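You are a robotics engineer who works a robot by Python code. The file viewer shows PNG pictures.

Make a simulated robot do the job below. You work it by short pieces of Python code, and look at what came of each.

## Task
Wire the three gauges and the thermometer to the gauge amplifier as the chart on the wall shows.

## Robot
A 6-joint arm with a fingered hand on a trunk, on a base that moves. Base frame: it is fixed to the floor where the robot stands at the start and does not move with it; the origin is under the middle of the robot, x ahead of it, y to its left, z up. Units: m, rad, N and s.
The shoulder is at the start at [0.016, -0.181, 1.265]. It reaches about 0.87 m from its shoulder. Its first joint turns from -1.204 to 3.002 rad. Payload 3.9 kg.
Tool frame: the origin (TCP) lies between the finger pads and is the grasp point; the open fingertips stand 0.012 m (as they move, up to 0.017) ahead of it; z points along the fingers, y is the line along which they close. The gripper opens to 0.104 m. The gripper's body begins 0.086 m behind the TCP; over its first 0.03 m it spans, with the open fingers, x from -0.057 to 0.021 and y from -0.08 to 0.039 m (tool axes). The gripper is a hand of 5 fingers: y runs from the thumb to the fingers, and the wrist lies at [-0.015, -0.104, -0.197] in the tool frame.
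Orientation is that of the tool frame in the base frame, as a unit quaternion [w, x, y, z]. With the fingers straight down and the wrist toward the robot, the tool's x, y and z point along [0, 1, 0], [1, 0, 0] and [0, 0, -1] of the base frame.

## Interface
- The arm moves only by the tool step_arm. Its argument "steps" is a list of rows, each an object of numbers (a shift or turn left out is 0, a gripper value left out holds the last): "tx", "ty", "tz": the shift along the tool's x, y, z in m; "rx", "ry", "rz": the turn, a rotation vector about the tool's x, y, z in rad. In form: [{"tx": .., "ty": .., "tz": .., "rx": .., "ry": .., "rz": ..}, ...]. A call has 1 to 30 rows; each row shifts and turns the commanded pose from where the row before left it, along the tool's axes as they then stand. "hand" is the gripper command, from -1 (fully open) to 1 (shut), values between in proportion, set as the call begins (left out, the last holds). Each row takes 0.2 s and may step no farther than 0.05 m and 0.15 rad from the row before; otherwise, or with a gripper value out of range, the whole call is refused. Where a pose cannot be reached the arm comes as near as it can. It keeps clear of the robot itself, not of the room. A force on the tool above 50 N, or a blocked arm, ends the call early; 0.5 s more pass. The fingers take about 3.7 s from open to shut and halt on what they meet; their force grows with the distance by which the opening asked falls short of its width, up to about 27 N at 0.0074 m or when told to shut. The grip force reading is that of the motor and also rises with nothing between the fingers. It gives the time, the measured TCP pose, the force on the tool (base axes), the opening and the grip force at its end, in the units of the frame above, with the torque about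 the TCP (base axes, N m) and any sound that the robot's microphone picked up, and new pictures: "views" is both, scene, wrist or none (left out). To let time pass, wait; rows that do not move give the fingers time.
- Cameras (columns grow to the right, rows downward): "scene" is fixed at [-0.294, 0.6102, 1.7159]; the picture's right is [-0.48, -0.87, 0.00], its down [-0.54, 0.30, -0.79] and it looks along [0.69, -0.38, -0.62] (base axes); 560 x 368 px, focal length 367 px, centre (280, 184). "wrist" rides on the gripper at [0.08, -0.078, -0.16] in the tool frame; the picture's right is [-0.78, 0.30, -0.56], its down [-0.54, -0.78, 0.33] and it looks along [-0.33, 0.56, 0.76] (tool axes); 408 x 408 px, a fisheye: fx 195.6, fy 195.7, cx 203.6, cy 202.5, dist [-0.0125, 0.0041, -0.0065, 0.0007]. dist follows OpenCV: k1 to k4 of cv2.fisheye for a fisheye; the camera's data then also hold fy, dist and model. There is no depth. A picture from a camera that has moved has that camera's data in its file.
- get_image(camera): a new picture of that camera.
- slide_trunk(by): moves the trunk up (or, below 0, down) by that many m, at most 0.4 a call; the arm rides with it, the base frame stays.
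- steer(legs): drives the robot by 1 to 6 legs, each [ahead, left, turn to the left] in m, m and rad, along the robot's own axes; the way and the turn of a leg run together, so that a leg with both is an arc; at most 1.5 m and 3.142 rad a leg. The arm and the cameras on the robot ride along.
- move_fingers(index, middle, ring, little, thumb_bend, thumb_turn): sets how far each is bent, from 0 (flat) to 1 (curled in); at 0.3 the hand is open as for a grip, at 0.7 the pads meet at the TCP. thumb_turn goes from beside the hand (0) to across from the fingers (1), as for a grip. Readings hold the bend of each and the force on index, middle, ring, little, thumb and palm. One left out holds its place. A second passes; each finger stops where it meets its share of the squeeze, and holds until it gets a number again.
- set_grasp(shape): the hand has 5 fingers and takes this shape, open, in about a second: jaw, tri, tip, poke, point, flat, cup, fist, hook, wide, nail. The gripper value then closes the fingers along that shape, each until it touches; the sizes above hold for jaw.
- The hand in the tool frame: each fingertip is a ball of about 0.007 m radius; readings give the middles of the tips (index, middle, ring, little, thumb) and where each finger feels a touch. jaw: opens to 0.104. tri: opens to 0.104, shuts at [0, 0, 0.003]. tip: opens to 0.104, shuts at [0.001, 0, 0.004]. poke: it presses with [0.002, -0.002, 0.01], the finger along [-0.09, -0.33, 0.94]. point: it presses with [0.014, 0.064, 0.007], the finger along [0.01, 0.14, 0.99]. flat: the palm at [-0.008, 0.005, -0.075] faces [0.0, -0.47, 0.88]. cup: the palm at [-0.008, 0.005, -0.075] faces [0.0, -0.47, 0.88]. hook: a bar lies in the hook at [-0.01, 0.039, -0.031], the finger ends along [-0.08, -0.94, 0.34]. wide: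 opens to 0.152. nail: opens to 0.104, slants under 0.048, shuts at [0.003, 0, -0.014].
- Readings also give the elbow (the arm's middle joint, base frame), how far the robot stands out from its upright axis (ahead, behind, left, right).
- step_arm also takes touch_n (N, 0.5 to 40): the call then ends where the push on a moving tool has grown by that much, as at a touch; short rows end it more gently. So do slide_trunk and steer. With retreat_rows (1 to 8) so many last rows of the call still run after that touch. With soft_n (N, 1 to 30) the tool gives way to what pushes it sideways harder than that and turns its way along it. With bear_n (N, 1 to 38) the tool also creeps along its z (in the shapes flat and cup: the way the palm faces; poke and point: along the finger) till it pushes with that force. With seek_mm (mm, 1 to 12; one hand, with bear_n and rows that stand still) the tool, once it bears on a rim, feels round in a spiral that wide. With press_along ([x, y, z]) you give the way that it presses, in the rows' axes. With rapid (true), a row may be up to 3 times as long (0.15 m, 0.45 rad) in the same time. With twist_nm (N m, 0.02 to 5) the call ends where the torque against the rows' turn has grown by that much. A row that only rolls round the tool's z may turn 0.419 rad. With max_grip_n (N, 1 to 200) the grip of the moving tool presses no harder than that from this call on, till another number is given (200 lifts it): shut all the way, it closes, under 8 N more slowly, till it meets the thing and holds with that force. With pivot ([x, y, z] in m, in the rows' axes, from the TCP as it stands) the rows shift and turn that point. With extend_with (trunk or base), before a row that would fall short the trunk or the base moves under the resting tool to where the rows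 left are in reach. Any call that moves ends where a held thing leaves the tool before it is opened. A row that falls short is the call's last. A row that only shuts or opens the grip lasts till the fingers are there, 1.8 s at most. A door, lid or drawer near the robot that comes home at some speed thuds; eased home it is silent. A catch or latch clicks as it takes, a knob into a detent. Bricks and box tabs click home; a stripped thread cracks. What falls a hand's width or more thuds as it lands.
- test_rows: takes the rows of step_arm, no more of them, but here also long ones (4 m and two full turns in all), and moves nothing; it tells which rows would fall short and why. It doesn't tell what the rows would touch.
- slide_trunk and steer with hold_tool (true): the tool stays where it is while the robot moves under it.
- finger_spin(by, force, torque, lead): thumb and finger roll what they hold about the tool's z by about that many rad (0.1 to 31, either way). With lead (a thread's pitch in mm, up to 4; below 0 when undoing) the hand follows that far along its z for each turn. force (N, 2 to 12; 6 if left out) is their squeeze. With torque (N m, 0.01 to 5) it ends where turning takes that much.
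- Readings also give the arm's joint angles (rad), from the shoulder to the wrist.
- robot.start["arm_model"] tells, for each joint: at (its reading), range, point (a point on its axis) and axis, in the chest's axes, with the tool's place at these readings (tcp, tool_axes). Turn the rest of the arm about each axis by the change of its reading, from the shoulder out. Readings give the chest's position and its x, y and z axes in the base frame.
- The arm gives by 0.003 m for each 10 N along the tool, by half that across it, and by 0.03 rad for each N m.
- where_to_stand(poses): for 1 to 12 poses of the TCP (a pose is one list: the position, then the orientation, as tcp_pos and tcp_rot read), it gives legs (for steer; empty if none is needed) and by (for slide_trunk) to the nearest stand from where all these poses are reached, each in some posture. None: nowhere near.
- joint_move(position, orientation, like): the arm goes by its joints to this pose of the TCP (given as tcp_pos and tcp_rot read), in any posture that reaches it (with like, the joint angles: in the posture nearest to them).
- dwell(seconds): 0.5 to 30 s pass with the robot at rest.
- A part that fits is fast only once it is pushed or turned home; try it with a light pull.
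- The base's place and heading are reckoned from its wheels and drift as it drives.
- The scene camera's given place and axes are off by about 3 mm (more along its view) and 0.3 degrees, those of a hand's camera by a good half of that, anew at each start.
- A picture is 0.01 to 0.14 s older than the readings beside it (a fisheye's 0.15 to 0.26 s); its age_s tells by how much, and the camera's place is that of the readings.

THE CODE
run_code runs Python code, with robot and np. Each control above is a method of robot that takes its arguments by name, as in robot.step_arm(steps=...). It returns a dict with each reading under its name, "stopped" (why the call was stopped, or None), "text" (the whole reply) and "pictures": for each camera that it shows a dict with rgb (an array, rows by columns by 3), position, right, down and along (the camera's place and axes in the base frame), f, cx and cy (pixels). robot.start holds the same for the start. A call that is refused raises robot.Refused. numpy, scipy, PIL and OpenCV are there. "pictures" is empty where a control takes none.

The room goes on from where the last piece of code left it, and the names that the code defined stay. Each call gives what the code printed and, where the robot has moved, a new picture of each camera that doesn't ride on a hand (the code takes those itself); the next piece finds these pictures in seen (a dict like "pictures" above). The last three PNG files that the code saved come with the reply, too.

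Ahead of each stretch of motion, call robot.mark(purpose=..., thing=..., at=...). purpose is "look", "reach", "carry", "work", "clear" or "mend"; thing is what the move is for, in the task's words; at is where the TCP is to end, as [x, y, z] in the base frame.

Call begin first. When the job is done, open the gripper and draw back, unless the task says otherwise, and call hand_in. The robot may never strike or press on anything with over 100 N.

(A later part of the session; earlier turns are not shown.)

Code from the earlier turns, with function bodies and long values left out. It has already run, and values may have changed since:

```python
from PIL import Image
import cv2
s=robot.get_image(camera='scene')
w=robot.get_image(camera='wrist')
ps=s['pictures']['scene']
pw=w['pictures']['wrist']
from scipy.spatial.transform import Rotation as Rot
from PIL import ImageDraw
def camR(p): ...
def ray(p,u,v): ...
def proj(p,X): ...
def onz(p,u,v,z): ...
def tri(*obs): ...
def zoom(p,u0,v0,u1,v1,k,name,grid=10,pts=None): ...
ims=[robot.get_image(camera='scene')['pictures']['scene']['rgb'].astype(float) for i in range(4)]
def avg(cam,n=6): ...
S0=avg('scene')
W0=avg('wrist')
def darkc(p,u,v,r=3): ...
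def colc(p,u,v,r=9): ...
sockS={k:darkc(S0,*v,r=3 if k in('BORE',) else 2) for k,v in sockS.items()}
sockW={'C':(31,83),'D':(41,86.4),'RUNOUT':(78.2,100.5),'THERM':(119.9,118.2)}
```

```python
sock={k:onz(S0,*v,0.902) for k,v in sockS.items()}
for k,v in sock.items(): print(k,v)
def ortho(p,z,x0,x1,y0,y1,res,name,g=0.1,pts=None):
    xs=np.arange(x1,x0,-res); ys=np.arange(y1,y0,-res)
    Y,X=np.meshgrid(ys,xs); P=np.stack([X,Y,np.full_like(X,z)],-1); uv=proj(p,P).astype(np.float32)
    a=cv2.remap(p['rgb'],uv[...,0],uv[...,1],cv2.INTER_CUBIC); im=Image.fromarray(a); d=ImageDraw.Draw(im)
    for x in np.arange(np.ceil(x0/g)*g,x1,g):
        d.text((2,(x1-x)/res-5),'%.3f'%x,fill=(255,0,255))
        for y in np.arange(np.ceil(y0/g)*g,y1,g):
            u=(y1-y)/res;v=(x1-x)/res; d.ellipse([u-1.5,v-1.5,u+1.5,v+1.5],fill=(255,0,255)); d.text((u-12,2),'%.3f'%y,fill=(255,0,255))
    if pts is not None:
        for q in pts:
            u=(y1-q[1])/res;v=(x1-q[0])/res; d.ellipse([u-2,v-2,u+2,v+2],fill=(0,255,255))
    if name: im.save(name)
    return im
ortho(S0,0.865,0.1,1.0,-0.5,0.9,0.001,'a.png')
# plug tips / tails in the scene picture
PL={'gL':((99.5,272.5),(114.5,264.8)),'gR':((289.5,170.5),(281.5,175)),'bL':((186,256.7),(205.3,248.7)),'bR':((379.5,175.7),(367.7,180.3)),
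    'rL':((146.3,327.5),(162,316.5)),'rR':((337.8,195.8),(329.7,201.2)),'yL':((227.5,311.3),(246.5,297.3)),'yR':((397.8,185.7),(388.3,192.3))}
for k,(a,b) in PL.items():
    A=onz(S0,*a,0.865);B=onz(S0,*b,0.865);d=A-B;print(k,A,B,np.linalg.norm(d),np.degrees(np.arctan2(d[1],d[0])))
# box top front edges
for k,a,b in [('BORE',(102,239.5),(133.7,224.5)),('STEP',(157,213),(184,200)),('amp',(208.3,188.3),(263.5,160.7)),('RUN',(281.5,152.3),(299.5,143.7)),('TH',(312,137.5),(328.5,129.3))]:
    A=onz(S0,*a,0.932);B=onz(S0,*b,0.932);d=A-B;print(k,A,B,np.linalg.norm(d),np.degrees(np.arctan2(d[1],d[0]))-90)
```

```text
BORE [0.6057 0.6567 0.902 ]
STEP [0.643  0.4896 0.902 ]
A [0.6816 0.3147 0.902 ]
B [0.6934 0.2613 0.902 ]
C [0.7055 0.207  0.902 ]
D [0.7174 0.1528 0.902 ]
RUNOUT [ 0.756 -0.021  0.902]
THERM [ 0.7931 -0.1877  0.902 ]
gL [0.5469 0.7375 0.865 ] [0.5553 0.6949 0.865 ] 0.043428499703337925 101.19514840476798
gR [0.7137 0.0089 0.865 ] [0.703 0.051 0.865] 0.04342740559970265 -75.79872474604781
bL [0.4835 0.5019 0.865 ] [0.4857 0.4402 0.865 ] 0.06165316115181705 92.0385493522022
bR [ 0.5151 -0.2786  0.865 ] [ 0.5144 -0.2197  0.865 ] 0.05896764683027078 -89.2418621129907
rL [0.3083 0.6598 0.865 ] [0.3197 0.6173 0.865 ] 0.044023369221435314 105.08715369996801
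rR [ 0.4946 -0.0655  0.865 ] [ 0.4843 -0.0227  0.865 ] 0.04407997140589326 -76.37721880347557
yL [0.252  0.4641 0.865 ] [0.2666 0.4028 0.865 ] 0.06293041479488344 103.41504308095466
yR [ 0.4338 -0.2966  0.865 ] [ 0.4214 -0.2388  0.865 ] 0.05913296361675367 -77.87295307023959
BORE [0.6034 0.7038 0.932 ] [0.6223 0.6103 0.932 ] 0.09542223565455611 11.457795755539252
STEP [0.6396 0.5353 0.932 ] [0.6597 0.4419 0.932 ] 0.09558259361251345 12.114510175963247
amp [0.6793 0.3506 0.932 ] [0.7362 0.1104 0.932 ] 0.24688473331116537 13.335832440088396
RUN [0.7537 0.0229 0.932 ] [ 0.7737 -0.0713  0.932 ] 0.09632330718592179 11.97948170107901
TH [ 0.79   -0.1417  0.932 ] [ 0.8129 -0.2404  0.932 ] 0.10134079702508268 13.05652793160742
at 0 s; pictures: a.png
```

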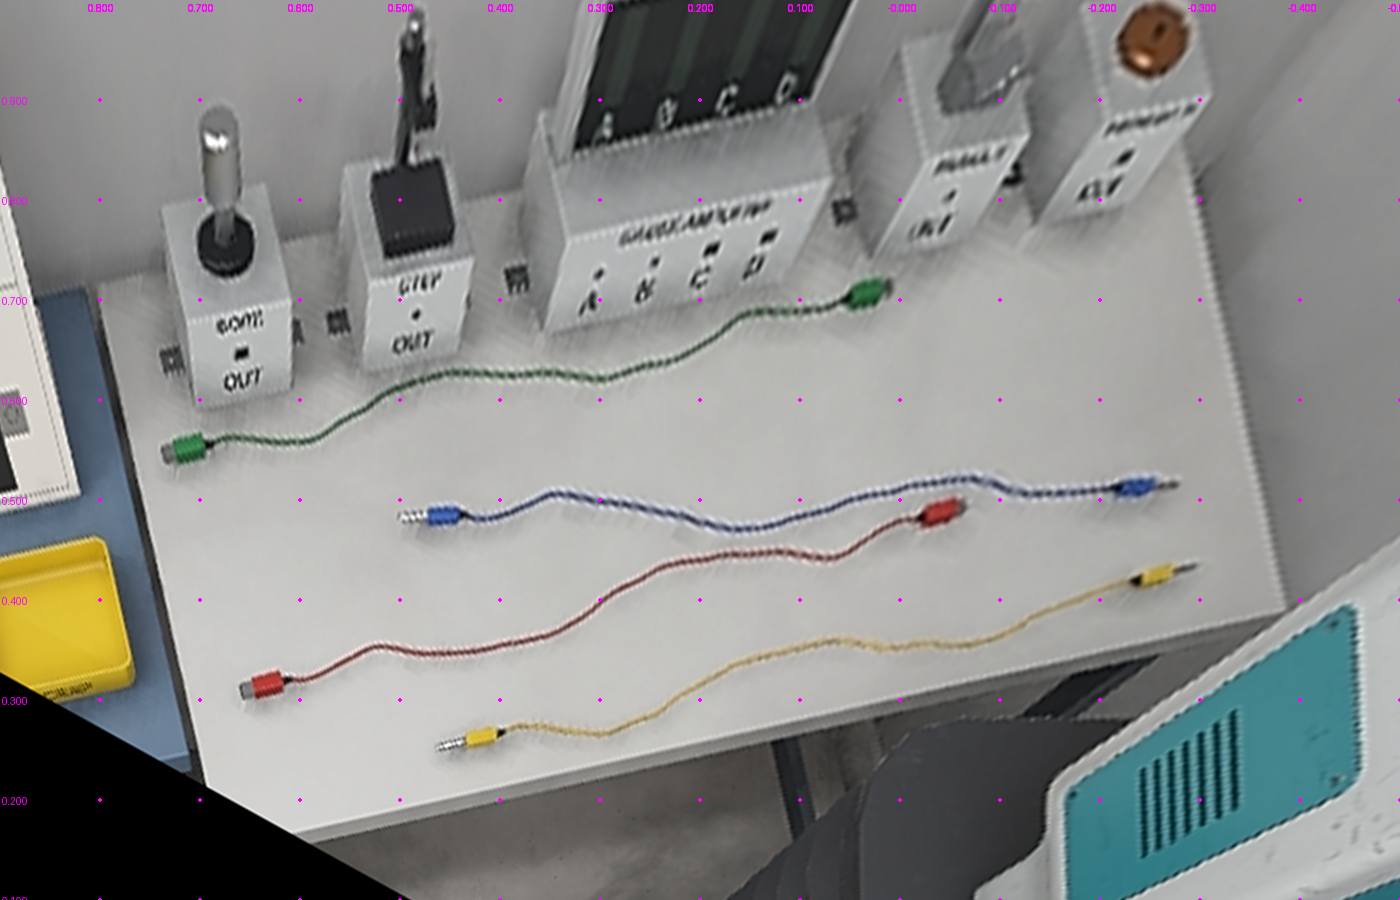

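```python
TH=np.radians(12.5)
def Rz(a): return Rot.from_rotvec([0,0,a]).as_matrix()
def Ry(a): return Rot.from_rotvec([0,a,0]).as_matrix()
def Rx(a): return Rot.from_rotvec([a,0,0]).as_matrix()
RT=Rz(TH)
def T(p): return np.array(p)@RT      # base -> table coords
def B(p): return RT@np.array(p,float)
for n,a,b in [('post',(276,117),(99.5,57)),('probe',(283,117.5),(93,58.5)),('disp',(250,130.5),(61,49)),('ampTR',(263.5,160.7),(49.5,81.5)),('runTL',(281.5,152.3),(68,89)),('runTR',(299.5,143.7),(91.8,97.5)),('thTL',(312,137.5),(109.7,105.5)),('thTR',(328.5,129.3),(135,116.7)),('thBL',(294,128),(123,89)),('chart',(262,100),(111.5,37))]:
    X,e=tri((S0,*a),(W0,*b)); print(n,T(X),e)
for k,v in sock.items(): print(k,T(v))
AM=robot.start['arm_model']; q0=np.array(AM['at']); AP=np.array(AM['point']); AX=np.array(AM['axis']); RG=np.array(AM['range'])
JI=[0,1,3,4,5,6]
def rv(a,t):
    a=a/np.linalg.norm(a);K=np.array([[0,-a[2],a[1]],[a[2],0,-a[0]],[-a[1],a[0],0]]);return np.eye(3)+np.sin(t)*K+(1-np.cos(t))*K@K
def fk(q,full=False):
    R=np.eye(3);t=np.zeros(3);ps=[];ax=[]
    for i in JI:
        ps.append(R@AP[i]+t);ax.append(R@AX[i])
        Ri=rv(AX[i],q[i]-q0[i]); t=t+R@(AP[i]-Ri@AP[i]); R=R@Ri
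    p=R@np.array(AM['tcp'])+t; Rt=R@np.array(AM['tool_axes']).T
    return (p,Rt,np.array(ps),np.array(ax)) if full else (p,Rt)
def ik(p,R,q,it=60):
    q=np.array(q,float)
    for i in range(it):
        pp,RR,ps,ax=fk(q,True)
        e=np.r_[p-pp,0.3*Rot.from_matrix(R@RR.T).as_rotvec()]
        if np.linalg.norm(e)<1e-4: break
        J=np.vstack([np.cross(ax,pp-ps).T,0.3*ax.T])
        dq=np.linalg.solve(J.T@J+2e-4*np.eye(6),J.T@e); m=np.abs(dq).max()
        if m>0.3:dq*=0.3/m
        q[JI]+=dq; q=np.clip(q,RG[:,0],RG[:,1])
    return q,np.linalg.norm(e)
def toolR(yaw,tilt,roll=0):
    # plug direction yaw (table coords, deg); tool x along the plug, raised by tilt
    return RT@Rz(np.radians(yaw))@Rx(np.radians(roll))@Ry(-np.radians(tilt))@np.diag([1.,-1,-1])
CP0=np.array(robot.start['chest position']);CR0=np.array(robot.start['chest axes']).T
print(CP0+CR0@fk(np.array(robot.start['joint angles']))[0], CP0+CR0.T@fk(np.array(robot.start['joint angles']))[0])
def chest(bu,bv,hd,dz=0):
    Rb=Rz(np.radians(hd)); return B([bu,bv,0])+Rb@(CP0-[0.0025,-0.0017,0])+[0,0,dz],Rb@CR0
def ikw(P,R,ch,q):
    return ik(ch[1].T@(P-ch[0]),ch[1].T@R,q)
tasks={'gR0':(0.697,-0.118,.872,90,0),'bR':(.452,-.338,.872,-102,15),'rR':(.468,-.139,.872,-89,15),'yR':(.36,-.336,.872,-90,15),
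'gL':(.66,.33,.872,90,15),'bL':(.572,.336,.872,80,15),'rL':(.446,.545,.872,92,15),'yL':(.347,.348,.872,91,15)}
for k,v in sock.items(): tasks[k]=(0.715,T(v)[1],.908,0,15)
for st in [(0,0,0,0),(0,0,30,0),(0,0.1,50,0),(0,0.4,30,0)]:
    print(st); ch=chest(*st)
    for k,t in tasks.items():
        q=q0.copy(); q[6]+=np.radians(90-t[3])*0.8
        q,e=ikw(B(t[:3]),toolR(t[3],t[4]),ch,q); print('  ',k,np.round(q,2),round(e,4),np.round(T(ch[0]+ch[1]@fk(q,True)[2][2]),2))
```

```text
post [ 0.821  -0.1837  1.0367] [0.0014 0.0014]
probe [ 0.7775 -0.1817  1.0516] [0.0022 0.0022]
disp [ 0.7933 -0.0357  1.0411] [0.0046 0.0046]
ampTR [ 0.7332 -0.0454  0.9372] [0.0023 0.0023]
runTL [ 0.7314 -0.1342  0.9364] [0.0029 0.0029]
runTR [ 0.7341 -0.2322  0.9354] [0.0013 0.0013]
thTL [ 0.7336 -0.3034  0.9354] [0.002 0.002]
thTR [ 0.7305 -0.3991  0.9392] [0.0019 0.0019]
thBL [ 0.8422 -0.3036  0.9341] [0.0016 0.0016]
chart [ 0.8911 -0.172   1.0878] [0.0008 0.0008]
BORE [0.7335 0.51   0.902 ]
STEP [0.7337 0.3388 0.902 ]
A [0.7336 0.1598 0.902 ]
B [0.7336 0.105  0.902 ]
C [0.7336 0.0494 0.902 ]
D [ 0.7335 -0.0061  0.902 ]
RUNOUT [ 0.7335 -0.1841  0.902 ]
THERM [ 0.7337 -0.3549  0.902 ]
[ 0.4176 -0.4385  1.2355] [ 0.4183 -0.4386  1.2586]
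(0, 0, 0, 0)
   gR0 [ 1.26 -0.36  0.    0.03 -0.31 -0.59  0.29] 0.0111 [ 0.3  -0.13  1.19]
   bR [-1.15  2.57  0.    1.36  2.86 -0.97  3.  ] 0.286 [ 0.2  -0.41  1.34]
   rR [-1.08  2.57  0.    2.26  0.76 -0.38  3.  ] 0.6422 [ 0.19 -0.41  1.36]
   yR [-1.06  2.57  0.    2.16  2.32 -0.17  3.  ] 0.2855 [ 0.19 -0.41  1.37]
   gL [-1.15  2.57  0.    2.08 -0.01 -0.7   3.  ] 0.7398 [ 0.2  -0.41  1.34]
   bL [ 0.16 -0.4   0.    1.31 -1.95 -1.11  0.29] 0.833 [ 0.07 -0.07  0.97]
   rL [-1.15 -0.4   0.    2.13 -2.86  1.53  0.4 ] 0.9461 [-0.26  0.01  1.12]
   yL [-1.15 -0.4   0.    2.31 -2.86  1.51  0.75] 0.7283 [-0.26  0.01  1.12]
   BORE [-1.15  2.57  0.    2.25 -0.25 -0.31  3.  ] 0.946 [ 0.2  -0.41  1.35]
   STEP [-1.15  2.57  0.    2.15 -0.14 -0.45  3.  ] 0.8104 [ 0.2  -0.41  1.34]
   A [-1.15  2.57  0.    2.04  0.22 -0.45  3.  ] 0.665 [ 0.2  -0.41  1.34]
   B [-1.15  2.57  0.    2.01  0.37 -0.43  3.  ] 0.6225 [ 0.2  -0.41  1.34]
   C [-1.15  2.57  0.    1.97  0.53 -0.4   3.  ] 0.5813 [ 0.2  -0.41  1.34]
   D [-1.15  2.57  0.    1.92  0.71 -0.37  3.  ] 0.5434 [ 0.2  -0.41  1.34]
   RUNOUT [-1.15  2.57  0.    1.73  1.44 -0.35  3.  ] 0.488 [ 0.2  -0.41  1.34]
   THERM [-1.15  2.57  0.    1.36  1.81 -0.52  3.  ] 0.4945 [ 0.2  -0.41  1.34]
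(0, 0, 30, 0)
   gR0 [ 0.65  0.14  0.    1.19 -0.05 -1.19  0.26] 0.0 [ 0.29 -0.15  1.02]
   bR [-1.15  2.57  0.    1.38  2.78 -1.15  3.  ] 0.1689 [ 0.38 -0.26  1.34]
   rR [-1.15  2.57  0.    1.59  2.86 -0.87  3.  ] 0.2067 [ 0.38 -0.26  1.34]
   yR [ 0.19  0.42  0.    2.08  0.2  -2.01  3.  ] 0.387 [ 0.18 -0.27  0.97]
   gL [-1.15  2.57  0.    1.58  0.3  -0.37  3.  ] 0.5163 [ 0.38 -0.26  1.34]
   bL [-1.15  2.57  0.    1.87  0.32 -0.52  3.  ] 0.4913 [ 0.38 -0.26  1.34]
   rL [-1.15  2.57  0.    2.08  0.11 -0.68  3.  ] 0.6594 [ 0.38 -0.26  1.34]
   yL [-0.03 -0.4   0.    1.65 -2.04 -0.9   0.34] 0.7008 [ 0.04 -0.04  0.96]
   BORE [-1.15  2.57  0.    1.69  2.86 -0.09  3.  ] 0.9172 [ 0.38 -0.26  1.34]
   STEP [-1.15  2.57  0.    1.61  2.86 -0.34  3.  ] 0.7823 [ 0.38 -0.26  1.34]
   A [-1.15  2.57  0.    1.46  2.86 -0.6   3.  ] 0.6581 [ 0.38 -0.26  1.34]
   B [-1.15  2.57  0.    1.46  2.73 -0.61  3.  ] 0.5996 [ 0.38 -0.26  1.34]
   C [-1.15  2.57  0.    1.46  2.57 -0.64  3.  ] 0.5363 [ 0.38 -0.26  1.34]
   D [-1.15  2.57  0.    1.45  2.41 -0.67  3.  ] 0.4728 [ 0.38 -0.26  1.34]
   RUNOUT [-1.15  2.57  0.    1.33  2.   -0.73  2.87] 0.2596 [ 0.38 -0.26  1.34]
   THERM [-1.15  2.57  0.    1.14  1.84 -0.7   2.58] 0.1294 [ 0.38 -0.26  1.34]
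(0, 0.1, 50, 0)
   gR0 [-0.08  1.03  0.    1.56  0.57 -0.97  0.81] 0.0 [ 0.3  -0.25  1.09]
   bR [-0.88  1.69  0.    1.3   2.11 -1.47  3.  ] 0.2053 [ 0.36 -0.26  1.27]
   rR [-0.2   1.2   0.    1.91  1.56 -2.01  3.  ] 0.3807 [ 0.31 -0.28  1.14]
   yR [-0.79  1.41  0.    1.73  1.68 -1.54  3.  ] 0.294 [ 0.3  -0.3   1.21]
   gL [ 0.67 -0.06  0.    1.1  -0.3  -1.1   0.81] 0.0 [0.29 0.12 1.02]
   bL [ 0.47 -0.26  0.    1.37 -0.6  -1.23  0.99] 0.0 [0.2  0.14 0.99]
   rL [-1.15  2.57  0.    1.9   0.38 -0.54  3.  ] 0.4244 [ 0.44 -0.01  1.34]
   yL [-0.03 -0.4   0.    1.96 -1.2  -0.95  0.34] 0.3656 [0.05 0.08 0.96]
   BORE [-1.15  2.57  0.    0.86  2.86 -1.11  3.  ] 0.6613 [ 0.44 -0.01  1.34]
   STEP [-1.15  2.57  0.    1.01  2.7  -1.02  2.92] 0.4861 [ 0.44 -0.01  1.34]
   A [-1.15  2.57  0.    1.21  2.36 -0.91  2.89] 0.2848 [ 0.44 -0.01  1.34]
   B [-1.15  2.57  0.    1.27  2.23 -0.89  2.9 ] 0.2185 [ 0.44 -0.01  1.34]
   C [-1.15  2.57  0.    1.33  2.08 -0.88  2.91] 0.1484 [ 0.44 -0.01  1.34]
   D [-1.15  2.57  0.    1.38  1.92 -0.87  2.92] 0.0772 [ 0.44 -0.01  1.34]
   RUNOUT [ 0.39  0.74  0.    1.22 -0.01 -1.7   1.99] 0.0 [ 0.35 -0.14  1.05]
   THERM [ 0.16  1.07  0.    1.03  0.37 -1.37  1.96] 0.0 [ 0.34 -0.23  1.11]
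(0, 0.4, 30, 0)
   gR0 [ 0.88  0.79  0.    0.48  0.78 -0.93 -0.52] 0.0335 [0.33 0.07 1.13]
   bR [ 0.91  0.88  0.    0.13 -0.   -1.69  2.57] 0.1341 [0.32 0.04 1.15]
   rR [ 0.66  0.74  0.    0.69  0.16 -2.01  2.88] 0.016 [0.3  0.07 1.08]
   yR [ 0.76  0.98  0.    0.11  0.1  -1.57  2.49] 0.0435 [0.29 0.02 1.15]
   gL [ 0.51  0.14  0.    1.42  0.16 -1.22  0.37] 0.0 [0.25 0.24 0.99]
   bL [ 0.25  0.01  0.    1.79 -0.09 -1.34  0.56] 0.0 [0.17 0.26 0.95]
   rL [ 0.11 -0.4   0.    1.86 -0.68 -1.18  0.13] 0.2254 [0.08 0.37 0.96]
   yL [-0.33 -0.4   0.    2.43 -0.19 -1.36  0.05] 0.0095 [-0.05  0.33  0.97]
   BORE [-1.15  2.57  0.    1.46  2.74 -0.61  3.  ] 0.6052 [0.38 0.14 1.34]
   STEP [-1.15  2.57  0.    1.43  2.27 -0.7   3.  ] 0.4118 [0.38 0.14 1.34]
   A [-1.15  2.57  0.    1.27  1.93 -0.73  2.78] 0.1983 [0.38 0.14 1.34]
   B [-1.15  2.57  0.    1.21  1.88 -0.72  2.68] 0.1518 [0.38 0.14 1.34]
   C [-1.15  2.57  0.    1.15  1.85 -0.7   2.59] 0.1297 [0.38 0.14 1.34]
   D [-1.15  2.57  0.    1.08  1.83 -0.68  2.49] 0.1425 [0.38 0.14 1.34]
   RUNOUT [ 0.99  0.66  0.    0.33 -0.2  -0.99  1.46] 0.0577 [0.35 0.11 1.14]
   THERM [ 0.88  0.81  0.    0.4   0.1  -0.9   1.14] 0.1818 [0.32 0.06 1.14]
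at 0 s; pictures: none, as the robot has not moved
```

```python
WC=AP[5]; TA0=np.array(AM['tool_axes']).T; WT=TA0.T@(WC-np.array(AM['tcp'])); print(WT)
def ik2(p,R,qs=None,flip=False):
    w=p+R@WT
    q=np.array([0.3,0.5,0,1.4,0,-1.4,0.]) if qs is None else np.array(qs,float)
    for i in range(40):
        _,_,ps,ax=fk(q,True); e=w-ps[4]
        if np.linalg.norm(e)<2e-4:break
        J=np.cross(ax[:3],ps[4]-ps[:3]).T; dq=np.linalg.solve(J.T@J+3e-4*np.eye(3),J.T@e); m=np.abs(dq).max()
        if m>0.3:dq*=0.3/m
        q[[0,1,3]]+=dq; q[3]=max(q[3],0.25)
    e1=np.linalg.norm(e)
    R3=rv(AX[0],q[0]-q0[0])@rv(AX[1],q[1]-q0[1])@rv(AX[3],q[3]-q0[3])
    M=R3.T@R@TA0.T  # = R4 R5 R6
    a4,a5,a6=[AX[i]/np.linalg.norm(AX[i]) for i in (4,5,6)]
    h=M@a6; b=np.arccos(np.clip(h@a4,-1,1)); q[5]=b if flip else -b
    R5=rv(a5,q[5]-q0[5]); g=R5@a6
    def ang(a,x,y):
        x=x-a*(a@x);y=y-a*(a@y);return np.arctan2(a@np.cross(x,y),x@y)
    d4=ang(a4,g,h); R4=rv(a4,d4); d6=ang(a6,a5,R5.T@R4.T@M@a5)
    wr=lambda x:(x+np.pi)%(2*np.pi)-np.pi
    q[4]=wr(q0[4]+d4);q[6]=wr(q0[6]+d6)
    return q,e1
def ikw(P,R,ch,q=None,flip=False): return ik2(ch[1].T@(P-ch[0]),ch[1].T@R,q,flip)
def marg(q): return np.min(np.minimum(q-RG[:,0],RG[:,1]-q)[JI])
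def show(st,ks):
    print(st); ch=chest(*st)
    for k in ks:
        t=tasks[k]
        q,e=ikw(B(t[:3]),toolR(t[3],t[4]),ch); print('  %7s'%k,np.round(q[JI],2),round(e,3),'m%.2f'%marg(q),np.round(T(ch[0]+ch[1]@fk(q,True)[2][2]),2))
for st in [(0,0,0,0.08),(0,0,20,0.08),(0,0,45,0.08),(0,0.15,20,0.08)]: show(st,['gR0','bR','rR','yR','A','C','D','RUNOUT','THERM'])
for st in [(0,0.35,30,0),(0,0.6,30,0)]: show(st,['gL','bL','rL','yL','BORE','STEP','A','B','C','D'])
```

```text
[-0.0151 -0.1044 -0.1973]
(0, 0, 0, 0.08)
      gR0 [ 1.27 -0.36  0.25 -0.21 -0.88  0.17] 0.154 m0.04 [ 0.3  -0.13  1.27]
       bR [ 1.22 -0.11  0.25 -0.21 -2.12 -2.99] 0.126 m-0.11 [ 0.29 -0.21  1.25]
       rR [ 1.2  -0.45  0.25 -0.27 -2.15 -2.87] 0.13 m-0.14 [ 0.29 -0.1   1.26]
       yR [ 0.54 -0.16  1.11 -0.52 -2.23  2.94] 0.0 m-0.23 [ 0.17 -0.17  1.08]
        A [ 1.84 -0.96  0.25 -0.53 -2.17  2.1 ] 0.473 m-0.56 [0.21 0.05 1.42]
        C [ 1.68 -0.79  0.25 -0.67 -1.97  1.98] 0.39 m-0.39 [0.25 0.   1.4 ]
        D [ 1.62 -0.7   0.25 -0.7  -1.88  1.93] 0.353 m-0.30 [ 0.27 -0.02  1.38]
   RUNOUT [ 1.49 -0.44  0.25 -0.73 -1.62  1.8 ] 0.268 m-0.04 [ 0.3  -0.1   1.34]
    THERM [ 1.49 -0.2   0.25 -0.66 -1.47  1.62] 0.262 m0.20 [ 0.31 -0.18  1.34]
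(0, 0, 20, 0.08)
      gR0 [ 0.81 -0.05  0.68 -0.18 -0.84  0.23] 0.0 m0.35 [ 0.29 -0.12  1.13]
       bR [ 0.7   0.23  0.76  0.06 -2.14 -2.9 ] 0.0 m-0.13 [ 0.27 -0.22  1.11]
       rR [ 0.74 -0.17  0.76 -0.2  -2.18 -2.84] 0.0 m-0.17 [ 0.27 -0.09  1.12]
       yR [ 0.28  0.22  1.43  0.01 -2.35 -3.05] 0.0 m-0.35 [ 0.16 -0.23  1.04]
        A [ 1.68 -0.6   0.25 -0.68 -2.08  2.1 ] 0.393 m-0.20 [0.28 0.04 1.4 ]
        C [ 1.53 -0.45  0.25 -0.73 -1.87  2.05] 0.294 m-0.05 [0.32 0.01 1.36]
        D [ 1.46 -0.37  0.25 -0.74 -1.77  2.03] 0.247 m0.03 [ 0.33 -0.02  1.33]
   RUNOUT [ 1.28 -0.12  0.25 -0.73 -1.47  1.96] 0.125 m0.22 [ 0.35 -0.1   1.27]
    THERM [ 1.25  0.14  0.25 -0.63 -1.29  1.78] 0.116 m0.22 [ 0.36 -0.18  1.26]
(0, 0, 45, 0.08)
      gR0 [ 0.35  0.44  1.23  0.11 -1.    0.51] 0.0 m0.84 [ 0.29 -0.2   1.07]
       bR [ 0.04  0.78  1.19  0.94 -2.   -2.54] 0.0 m0.01 [ 0.26 -0.32  1.11]
       rR [ 0.36  0.29  1.28  0.39 -2.31 -2.54] 0.0 m-0.30 [ 0.27 -0.15  1.05]
       yR [-0.44  0.91  1.67  1.09 -1.83 -2.41] 0.0 m0.17 [ 0.2  -0.4   1.15]
        A [ 1.49 -0.17  0.25 -0.7  -1.94  2.21] 0.26 m0.07 [0.36 0.08 1.34]
        C [ 1.27 -0.03  0.25 -0.68 -1.68  2.25] 0.119 m0.22 [0.37 0.04 1.27]
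        D [ 1.1   0.04  0.25 -0.66 -1.51  2.29] 0.022 m0.22 [0.37 0.01 1.22]
   RUNOUT [ 0.65  0.34  0.91 -0.42 -1.59  2.02] 0.0 m0.42 [ 0.34 -0.12  1.11]
    THERM [ 0.5   0.64  0.85 -0.13 -1.37  1.93] 0.0 m0.64 [ 0.34 -0.23  1.12]
(0, 0.15, 20, 0.08)
      gR0 [ 0.84  0.2   0.57  0.17 -0.75 -0.05] 0.0 m0.53 [ 0.3  -0.06  1.14]
       bR [ 1.1   0.44  0.25 -0.09 -2.    3.1 ] 0.098 m-0.10 [ 0.33 -0.13  1.23]
       rR [ 0.69  0.1   0.84 -0.14 -2.17 -3.06] 0.0 m-0.16 [ 0.27 -0.03  1.1 ]
       yR [ 0.31  0.53  1.15  0.21 -2.12  3.08] 0.0 m-0.11 [ 0.17 -0.18  1.08]
        A [ 1.48 -0.39  0.25 -0.74 -1.8   2.04] 0.26 m0.01 [0.33 0.14 1.34]
        C [ 1.35 -0.24  0.25 -0.75 -1.6   2.  ] 0.174 m0.16 [0.34 0.09 1.3 ]
        D [ 1.3  -0.16  0.25 -0.74 -1.51  1.98] 0.139 m0.22 [0.35 0.07 1.28]
   RUNOUT [ 1.24  0.11  0.25 -0.64 -1.3   1.81] 0.109 m0.22 [ 0.36 -0.02  1.26]
    THERM [ 1.38  0.36  0.25 -0.53 -1.28  1.51] 0.207 m0.22 [ 0.36 -0.1   1.31]
(0, 0.35, 30, 0)
       gL [ 0.55  0.02  1.35  0.04 -1.19  0.39] 0.0 m0.42 [0.25 0.24 0.99]
       bL [ 0.3  -0.15  1.77 -0.24 -1.35  0.53] 0.0 m0.25 [0.17 0.27 0.96]
       rL [ 0.11 -0.9   1.77 -0.77 -1.11  0.17] 0.0 m-0.50 [0.03 0.44 1.06]
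       yL [-0.3  -0.76  2.42 -0.36 -1.31 -0.19] 0.0 m-0.36 [-0.05  0.39  1.03]
     BORE [ 1.67 -0.43  0.25 -0.7  -2.07  2.1 ] 0.304 m-0.07 [0.31 0.4  1.32]
     STEP [ 1.36 -0.21  0.25 -0.73 -1.7   2.11] 0.096 m0.20 [0.35 0.34 1.22]
        A [ 0.93  0.06  0.79 -0.65 -1.62  1.85] 0.0 m0.38 [0.34 0.25 1.08]
        B [ 0.89  0.16  0.84 -0.58 -1.6   1.8 ] 0.0 m0.41 [0.34 0.21 1.07]
        C [ 0.87  0.26  0.84 -0.5  -1.54  1.75] 0.0 m0.46 [0.34 0.18 1.07]
        D [ 0.87  0.36  0.79 -0.43 -1.47  1.72] 0.0 m0.54 [0.34 0.15 1.08]
(0, 0.6, 30, 0)
       gL [ 0.41  0.59  1.23  0.71 -1.    0.17] 0.0 m0.99 [0.25 0.3  1.02]
       bL [-0.    0.72  1.72  0.54 -0.99  0.71] 0.0 m0.79 [0.16 0.23 1.01]
       rL [-0.06 -0.11  2.2  -0.04 -1.43  0.3 ] 0.0 m0.30 [0.06 0.47 0.93]
       yL [-1.07  1.28  2.33 -0.31 -0.69  1.89] 0.056 m0.08 [0.1  0.11 1.19]
     BORE [ 1.08 -0.1   0.5  -0.74 -1.6   2.04] 0.0 m0.30 [0.35 0.55 1.13]
     STEP [ 0.88  0.19  0.85 -0.55 -1.58  1.78] 0.0 m0.42 [0.34 0.45 1.07]
        A [ 0.95  0.49  0.56 -0.36 -1.28  1.66] 0.0 m0.52 [0.36 0.36 1.11]
        B [ 1.19  0.55  0.25 -0.42 -1.14  1.6 ] 0.04 m0.22 [0.38 0.35 1.18]
        C [ 1.34  0.63  0.25 -0.43 -1.22  1.45] 0.124 m0.22 [0.38 0.33 1.23]
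        D [ 1.47  0.72  0.25 -0.44 -1.27  1.3 ] 0.194 m0.22 [0.37 0.3  1.26]
at 0 s; pictures: none, as the robot has not moved
```

```python
robot.mark(purpose='reach',thing='green lead',at=[0.706,0.035,0.873])
r=robot.set_grasp(shape='tip'); print(r['text'])
W1=avg('wrist',3);S1=avg('scene',3)
zoom(W1,140,120,340,340,5,'a.png'); zoom(S1,420,0,560,120,9,'b.png')
for z in (0.9,0.95,1.0):
    print(z,[onz(S0,*p,z) for p in [(370,238),(413,217),(372,262),(462,360),(490,366),(556,325),(553,296),(458,303),(421,269),(499,276)]])
```

```text
t: 0.9
tcp_pos: [0.4176, -0.4446, 1.2336]
tcp_rot: [-0.001, 0.707, 0.707, 0.0]
force: [0.5, 0.6, -0.3]
wrist_torque: [0.0, 0.01, -0.01]
opening: 0.1028
finger_force: 0.0
shape: tip
bend: [0.31, 0.9, 0.94, 0.92, 0.3, 0.97]
finger forces: [0.0, 0.0, 0.0, 0.1, 0.1, 0.0]
fingertips: [[0.0019, 0.0574, 0.0022], [-0.0093, -0.0029, -0.0425], [-0.0253, -0.0072, -0.053], [-0.037, -0.0078, -0.055], [0.0004, -0.0591, 0.0023]]
joint angles: [0.536, 1.559, 0.0, 2.051, 1.497, -1.461, 0.482]
elbow: [0.0429, -0.513, 1.2743]
trunk travel left (down, up): [-0.369, 0.089]
robot x, y, heading: [0.0025, -0.0017, 0.004]
stands out: [0.484, 0.284, 0.284, 0.582]
chest position: [-0.0228, -0.0046, 1.2639]
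chest axes: [[0.9998, 0.0001, -0.0222], [0.0, 1.0, 0.004], [0.0222, -0.004, 0.9997]]
0.9 [array([ 0.2523, -0.0048,  0.9   ]), array([ 0.2573, -0.1871,  0.9   ]), array([0.1769, 0.0509, 0.9   ]), array([-0.1384,  0.0587,  0.9   ]), array([-0.1775,  0.0156,  0.9   ]), array([-0.1902, -0.2106,  0.9   ]), array([-0.1383, -0.2858,  0.9   ]), array([-0.0332, -0.0532,  0.9   ]), array([ 0.0915, -0.052 ,  0.9   ]), array([-0.0292, -0.2204,  0.9   ])]
0.95 [array([0.2188, 0.0329, 0.95  ]), array([ 0.2235, -0.1382,  0.95  ]), array([0.1481, 0.0852, 0.95  ]), array([-0.1479,  0.0925,  0.95  ]), array([-0.1846,  0.052 ,  0.95  ]), array([-0.1966, -0.1603,  0.95  ]), array([-0.1479, -0.2309,  0.95  ]), array([-0.0492, -0.0125,  0.95  ]), array([ 0.0679, -0.0114,  0.95  ]), array([-0.0454, -0.1695,  0.95  ])]
1.0 [array([0.1853, 0.0705, 1.    ]), array([ 0.1897, -0.0894,  1.    ]), array([0.1192, 0.1195, 1.    ]), array([-0.1575,  0.1263,  1.    ]), array([-0.1918,  0.0885,  1.    ]), array([-0.2029, -0.11  ,  1.    ]), array([-0.1574, -0.176 ,  1.    ]), array([-0.0652,  0.0281,  1.    ]), array([0.0442, 0.0292, 1.    ]), array([-0.0616, -0.1186,  1.    ])]
at 1 s; pictures: scene, a.png, b.png
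```

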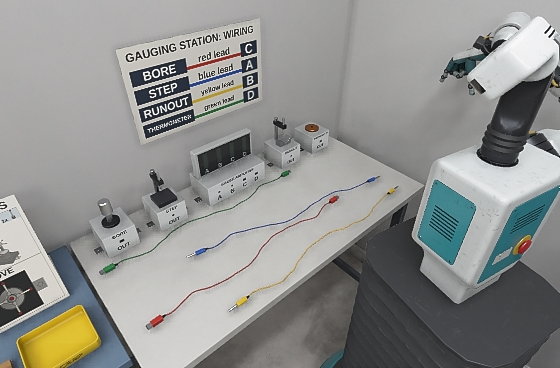

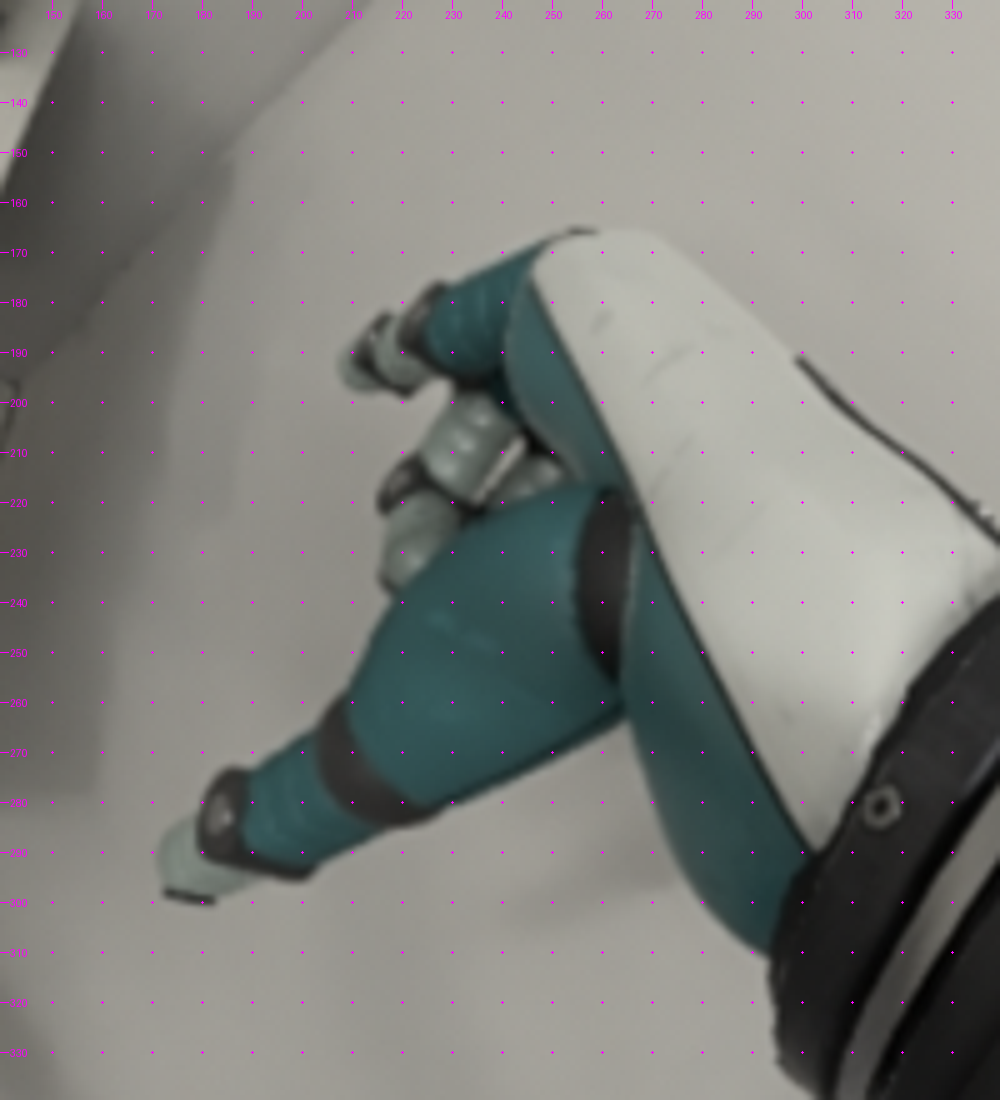

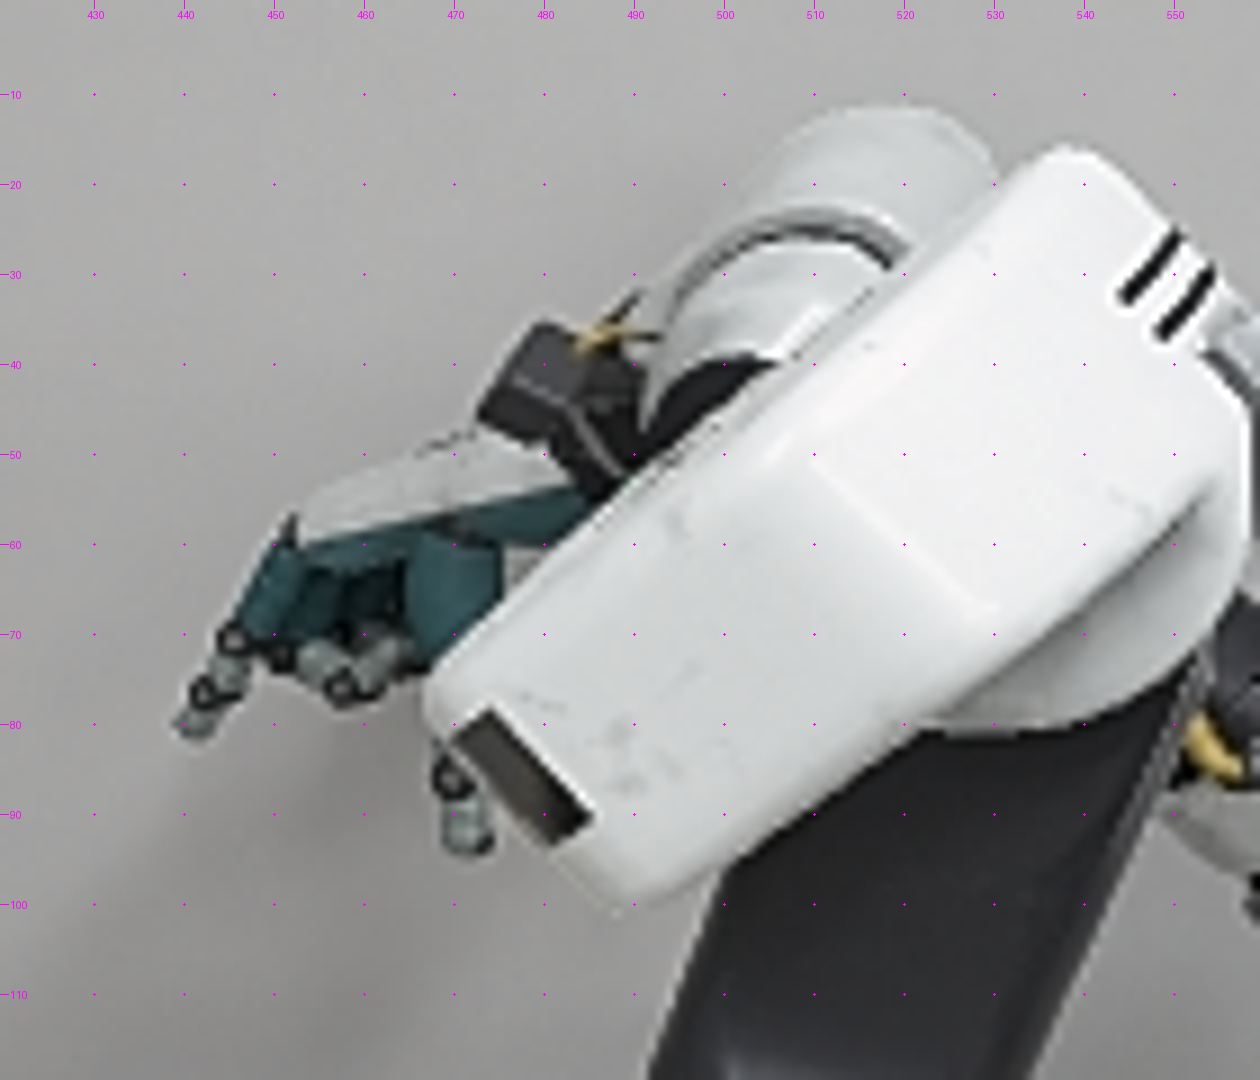

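```python
TL=20
tasks={'gR0':(0.697,-0.113,.872,90,-30),'bR':(.452,-.338,.872,-102,TL),'rR':(.468,-.139,.872,-89,TL),'yR':(.36,-.336,.872,-90,TL),
'gL':(.693,.57,.872,89,TL),'bL':(.572,.336,.872,80,TL),'rL':(.446,.545,.872,92,TL),'yL':(.347,.348,.872,91,TL),'THB':(0.715,-.355,.908,180,-30)}
for k,v in sock.items(): tasks[k]=(0.715,T(v)[1],.908,0,TL)
import itertools,time
t0=time.time()
res={}
for bv in np.arange(0.1,0.75,0.05):
  for hd in (30,40,50,60,70,80):
    for dz in (0,0.07):
      ch=chest(0.03,bv,hd,dz); d={}
      for k,t in tasks.items():
        q,e=ikw(B(t[:3]),toolR(t[3],t[4]),ch); m=marg(q)
        if e>0.001:m=-1
        if k in('bR','rR','yR') and q[6]<0:m=-1
        d[k]=min(m,(q[3]-0.3))
      res[(round(bv,2),hd,dz)]=d
print(time.time()-t0)
def best(ks,n=5):
    l=sorted([(min(d[k] for k in ks),s) for s,d in res.items()],reverse=True)[:n]; print(ks,[(round(float(a),2),tuple(map(float,s))) for a,s in l])
best(['gL','D']);best(['gL','D','rL','BORE','bL','STEP']);best(['gL','D','rL','BORE','bL','STEP','yL','B']);best(['gL','D','rL','BORE','bL','STEP','yL','B','rR','C'])
best(['rR','C']);best(['bR','A']);best(['yR','RUNOUT']);best(['gR0','THB']);best(['bR','A','yR','RUNOUT','gR0','THB']);best(['bR','A','yR','RUNOUT','gR0','THERM']);best(['bR','A','yR','RUNOUT','rR','C'])
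```

```text
8.386238098144531
['gL', 'D'] [(0.57, (0.45, 50.0, 0.0)), (0.56, (0.55, 50.0, 0.0)), (0.56, (0.5, 50.0, 0.07)), (0.55, (0.45, 50.0, 0.07)), (0.47, (0.4, 50.0, 0.0))]
['gL', 'D', 'rL', 'BORE', 'bL', 'STEP'] [(0.27, (0.5, 50.0, 0.07)), (0.13, (0.45, 50.0, 0.07)), (0.12, (0.5, 40.0, 0.07)), (0.05, (0.55, 30.0, 0.0)), (0.03, (0.5, 40.0, 0.0))]
['gL', 'D', 'rL', 'BORE', 'bL', 'STEP', 'yL', 'B'] [(0.13, (0.45, 50.0, 0.07)), (0.12, (0.5, 40.0, 0.07)), (-0.08, (0.5, 50.0, 0.07)), (-0.13, (0.4, 50.0, 0.0)), (-0.16, (0.55, 40.0, 0.07))]
['gL', 'D', 'rL', 'BORE', 'bL', 'STEP', 'yL', 'B', 'rR', 'C'] [(-0.01, (0.45, 50.0, 0.07)), (-0.17, (0.45, 40.0, 0.0)), (-1.0, (0.7, 80.0, 0.07)), (-1.0, (0.7, 70.0, 0.07)), (-1.0, (0.7, 70.0, 0.0))]
['rR', 'C'] [(0.14, (0.5, 50.0, 0.0)), (0.08, (0.5, 40.0, 0.0)), (0.07, (0.45, 40.0, 0.07)), (0.05, (0.45, 30.0, 0.0)), (0.0, (0.4, 30.0, 0.07))]
['bR', 'A'] [(0.0, (0.2, 80.0, 0.07)), (-0.01, (0.25, 30.0, 0.0)), (-0.11, (0.2, 70.0, 0.07)), (-0.13, (0.2, 30.0, 0.07)), (-0.26, (0.25, 70.0, 0.0))]
['yR', 'RUNOUT'] [(0.18, (0.35, 50.0, 0.07)), (0.14, (0.35, 40.0, 0.07)), (0.09, (0.35, 30.0, 0.0)), (-0.02, (0.3, 30.0, 0.07)), (-0.04, (0.35, 60.0, 0.07))]
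['gR0', 'THB'] [(-1.0, (0.7, 80.0, 0.07)), (-1.0, (0.7, 80.0, 0.0)), (-1.0, (0.7, 70.0, 0.07)), (-1.0, (0.7, 70.0, 0.0)), (-1.0, (0.7, 60.0, 0.07))]
['bR', 'A', 'yR', 'RUNOUT', 'gR0', 'THB'] [(-1.0, (0.7, 80.0, 0.07)), (-1.0, (0.7, 80.0, 0.0)), (-1.0, (0.7, 70.0, 0.07)), (-1.0, (0.7, 70.0, 0.0)), (-1.0, (0.7, 60.0, 0.07))]
['bR', 'A', 'yR', 'RUNOUT', 'gR0', 'THERM'] [(-1.0, (0.7, 80.0, 0.07)), (-1.0, (0.7, 80.0, 0.0)), (-1.0, (0.7, 70.0, 0.07)), (-1.0, (0.7, 70.0, 0.0)), (-1.0, (0.7, 60.0, 0.07))]
['bR', 'A', 'yR', 'RUNOUT', 'rR', 'C'] [(-1.0, (0.7, 80.0, 0.07)), (-1.0, (0.7, 80.0, 0.0)), (-1.0, (0.7, 70.0, 0.07)), (-1.0, (0.7, 70.0, 0.0)), (-1.0, (0.7, 60.0, 0.07))]
at 1 s; pictures: none, as the robot has not moved
```

```python
base_tasks={'bR':(.452,-.338,.872,-102),'rR':(.468,-.139,.872,-89),'yR':(.36,-.336,.872,-90),
'gL':(.693,.57,.872,89),'bL':(.572,.336,.872,80),'rL':(.446,.545,.872,92),'yL':(.347,.348,.872,91)}
for k,v in sock.items(): base_tasks[k]=(0.715,T(v)[1],.908,0)
tasks={}
for k,t in base_tasks.items():
    for tl in (10,22): tasks[f'{k}{tl}']=t+(tl,)
for k in ('bR','rR','yR','A','C','RUNOUT','THERM','B','D'):
    t=base_tasks[k]; tasks[k+'_B']=t[:3]+(t[3]+180,-30)
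tasks['gR_B']=(0.697,-0.113,.872,90,-30)
t0=time.time();res={}
for bv in np.arange(-0.3,0.7,0.05):
  for hd in (0,12,25,38,50,65):
    for dz in (-0.08,0,0.07):
      ch=chest(0.04,bv,hd,dz); d={}
      for k,t in tasks.items():
        P=B(t[:3]);R=toolR(t[3],t[4]); 
        if np.linalg.norm(P+R@WT-ch[0]-ch[1]@AP[1])>0.655: d[k]=-1;continue
        q,e=ikw(P,R,ch); m=marg(q)
        if e>0.001:m=-1
        if k[:2] in('bR','rR','yR') and '_B' not in k and q[6]<0:m=-1
        d[k]=min(m,(q[3]-0.3))
      res[(round(bv,2),hd,dz)]=d
print(time.time()-t0)
for tl in (10,22):
    f=lambda *a:best([f'{k}{tl}' for k in a],4)
    f('bR','A');f('rR','C');f('yR','RUNOUT');f('bR','A','yR','RUNOUT');f('bR','A','yR','RUNOUT','rR','C');f('gL','D','rL','BORE','bL','STEP','yL','B');f('gL','D','rL','BORE','bL','STEP','yL','B','rR','C')
f=lambda *a:best([f'{k}_B' for k in a],4)
f('gR','THERM');f('gR','D');f('bR','A');f('rR','C');f('yR','RUNOUT');f('gR','THERM','yR','RUNOUT');f('gR','THERM','yR','RUNOUT','bR','A','rR','C')
```

```text
17.702985763549805
['bR10', 'A10'] [(0.05, (0.2, 65.0, 0.07)), (0.01, (0.25, 38.0, 0.0)), (-0.01, (0.25, 50.0, 0.0)), (-0.03, (0.25, 38.0, -0.08))]
['rR10', 'C10'] [(0.16, (0.4, 25.0, 0.07)), (0.13, (0.45, 38.0, 0.0)), (0.1, (0.45, 25.0, 0.0)), (0.09, (0.5, 38.0, -0.08))]
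['yR10', 'RUNOUT10'] [(0.28, (0.35, 38.0, 0.0)), (0.11, (0.3, 25.0, 0.0)), (0.1, (0.3, 38.0, 0.07)), (0.05, (0.35, 25.0, -0.08))]
['bR10', 'A10', 'yR10', 'RUNOUT10'] [(-1.0, (0.65, 65.0, 0.07)), (-1.0, (0.65, 65.0, 0.0)), (-1.0, (0.65, 65.0, -0.08)), (-1.0, (0.65, 50.0, 0.07))]
['bR10', 'A10', 'yR10', 'RUNOUT10', 'rR10', 'C10'] [(-1.0, (0.65, 65.0, 0.07)), (-1.0, (0.65, 65.0, 0.0)), (-1.0, (0.65, 65.0, -0.08)), (-1.0, (0.65, 50.0, 0.07))]
['gL10', 'D10', 'rL10', 'BORE10', 'bL10', 'STEP10', 'yL10', 'B10'] [(0.04, (0.5, 50.0, 0.07)), (-0.03, (0.45, 50.0, 0.07)), (-0.15, (0.45, 50.0, 0.0)), (-0.22, (0.5, 38.0, 0.0))]
['gL10', 'D10', 'rL10', 'BORE10', 'bL10', 'STEP10', 'yL10', 'B10', 'rR10', 'C10'] [(-0.03, (0.45, 50.0, 0.07)), (-0.58, (0.45, 38.0, -0.08)), (-1.0, (0.65, 65.0, 0.07)), (-1.0, (0.65, 65.0, 0.0))]
['bR22', 'A22'] [(0.0, (0.25, 65.0, 0.07)), (-0.02, (0.25, 25.0, 0.0)), (-0.03, (0.3, 38.0, -0.08)), (-0.06, (0.25, 12.0, -0.08))]
['rR22', 'C22'] [(0.12, (0.5, 38.0, 0.0)), (0.03, (0.35, 0.0, 0.0)), (0.03, (0.45, 25.0, 0.0)), (0.02, (0.5, 38.0, -0.08))]
['yR22', 'RUNOUT22'] [(0.19, (0.4, 38.0, 0.0)), (0.16, (0.4, 25.0, -0.08)), (0.13, (0.4, 50.0, 0.0)), (0.11, (0.35, 25.0, 0.0))]
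['bR22', 'A22', 'yR22', 'RUNOUT22'] [(-0.36, (0.25, 12.0, -0.08)), (-0.48, (0.2, 12.0, -0.08)), (-1.0, (0.65, 65.0, 0.07)), (-1.0, (0.65, 65.0, 0.0))]
['bR22', 'A22', 'yR22', 'RUNOUT22', 'rR22', 'C22'] [(-0.54, (0.25, 12.0, -0.08)), (-0.58, (0.2, 12.0, -0.08)), (-1.0, (0.65, 65.0, 0.07)), (-1.0, (0.65, 65.0, 0.0))]
['gL22', 'D22', 'rL22', 'BORE22', 'bL22', 'STEP22', 'yL22', 'B22'] [(0.11, (0.45, 50.0, 0.07)), (0.08, (0.5, 38.0, 0.07)), (-0.03, (0.4, 50.0, 0.07)), (-0.1, (0.5, 50.0, 0.07))]
['gL22', 'D22', 'rL22', 'BORE22', 'bL22', 'STEP22', 'yL22', 'B22', 'rR22', 'C22'] [(-0.11, (0.45, 50.0, 0.07)), (-0.23, (0.45, 38.0, 0.0)), (-0.68, (0.45, 25.0, -0.08)), (-1.0, (0.65, 65.0, 0.07))]
['gR_B', 'THERM_B'] [(0.58, (-0.05, 50.0, 0.07)), (0.48, (-0.1, 50.0, 0.07)), (0.46, (-0.0, 38.0, 0.0)), (0.4, (-0.0, 38.0, -0.08))]
['gR_B', 'D_B'] [(0.91, (0.2, 50.0, 0.07)), (0.84, (0.25, 38.0, 0.0)), (0.83, (0.3, 38.0, -0.08)), (0.82, (0.15, 50.0, 0.07))]
['bR_B', 'A_B'] [(0.57, (0.35, 25.0, 0.07)), (0.55, (0.3, 25.0, 0.07)), (0.53, (0.4, 12.0, -0.08)), (0.52, (0.25, 25.0, 0.07))]
['rR_B', 'C_B'] [(0.55, (0.25, 25.0, 0.07)), (0.52, (0.2, 25.0, 0.07)), (0.49, (0.15, 25.0, 0.07)), (0.44, (0.3, 12.0, -0.08))]
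['yR_B', 'RUNOUT_B'] [(0.33, (0.05, 25.0, 0.07)), (0.27, (-0.0, 25.0, 0.07)), (0.24, (-0.05, 25.0, 0.07)), (0.21, (0.05, 12.0, 0.0))]
['gR_B', 'THERM_B', 'yR_B', 'RUNOUT_B'] [(0.19, (-0.05, 38.0, 0.07)), (0.18, (-0.1, 38.0, 0.07)), (0.15, (-0.0, 38.0, 0.07)), (0.14, (-0.15, 50.0, 0.07))]
['gR_B', 'THERM_B', 'yR_B', 'RUNOUT_B', 'bR_B', 'A_B', 'rR_B', 'C_B'] [(0.15, (-0.0, 38.0, 0.07)), (0.1, (-0.05, 50.0, 0.07)), (0.05, (-0.1, 50.0, 0.07)), (-0.01, (-0.05, 38.0, 0.07))]
at 1 s; pictures: none, as the robot has not moved
```

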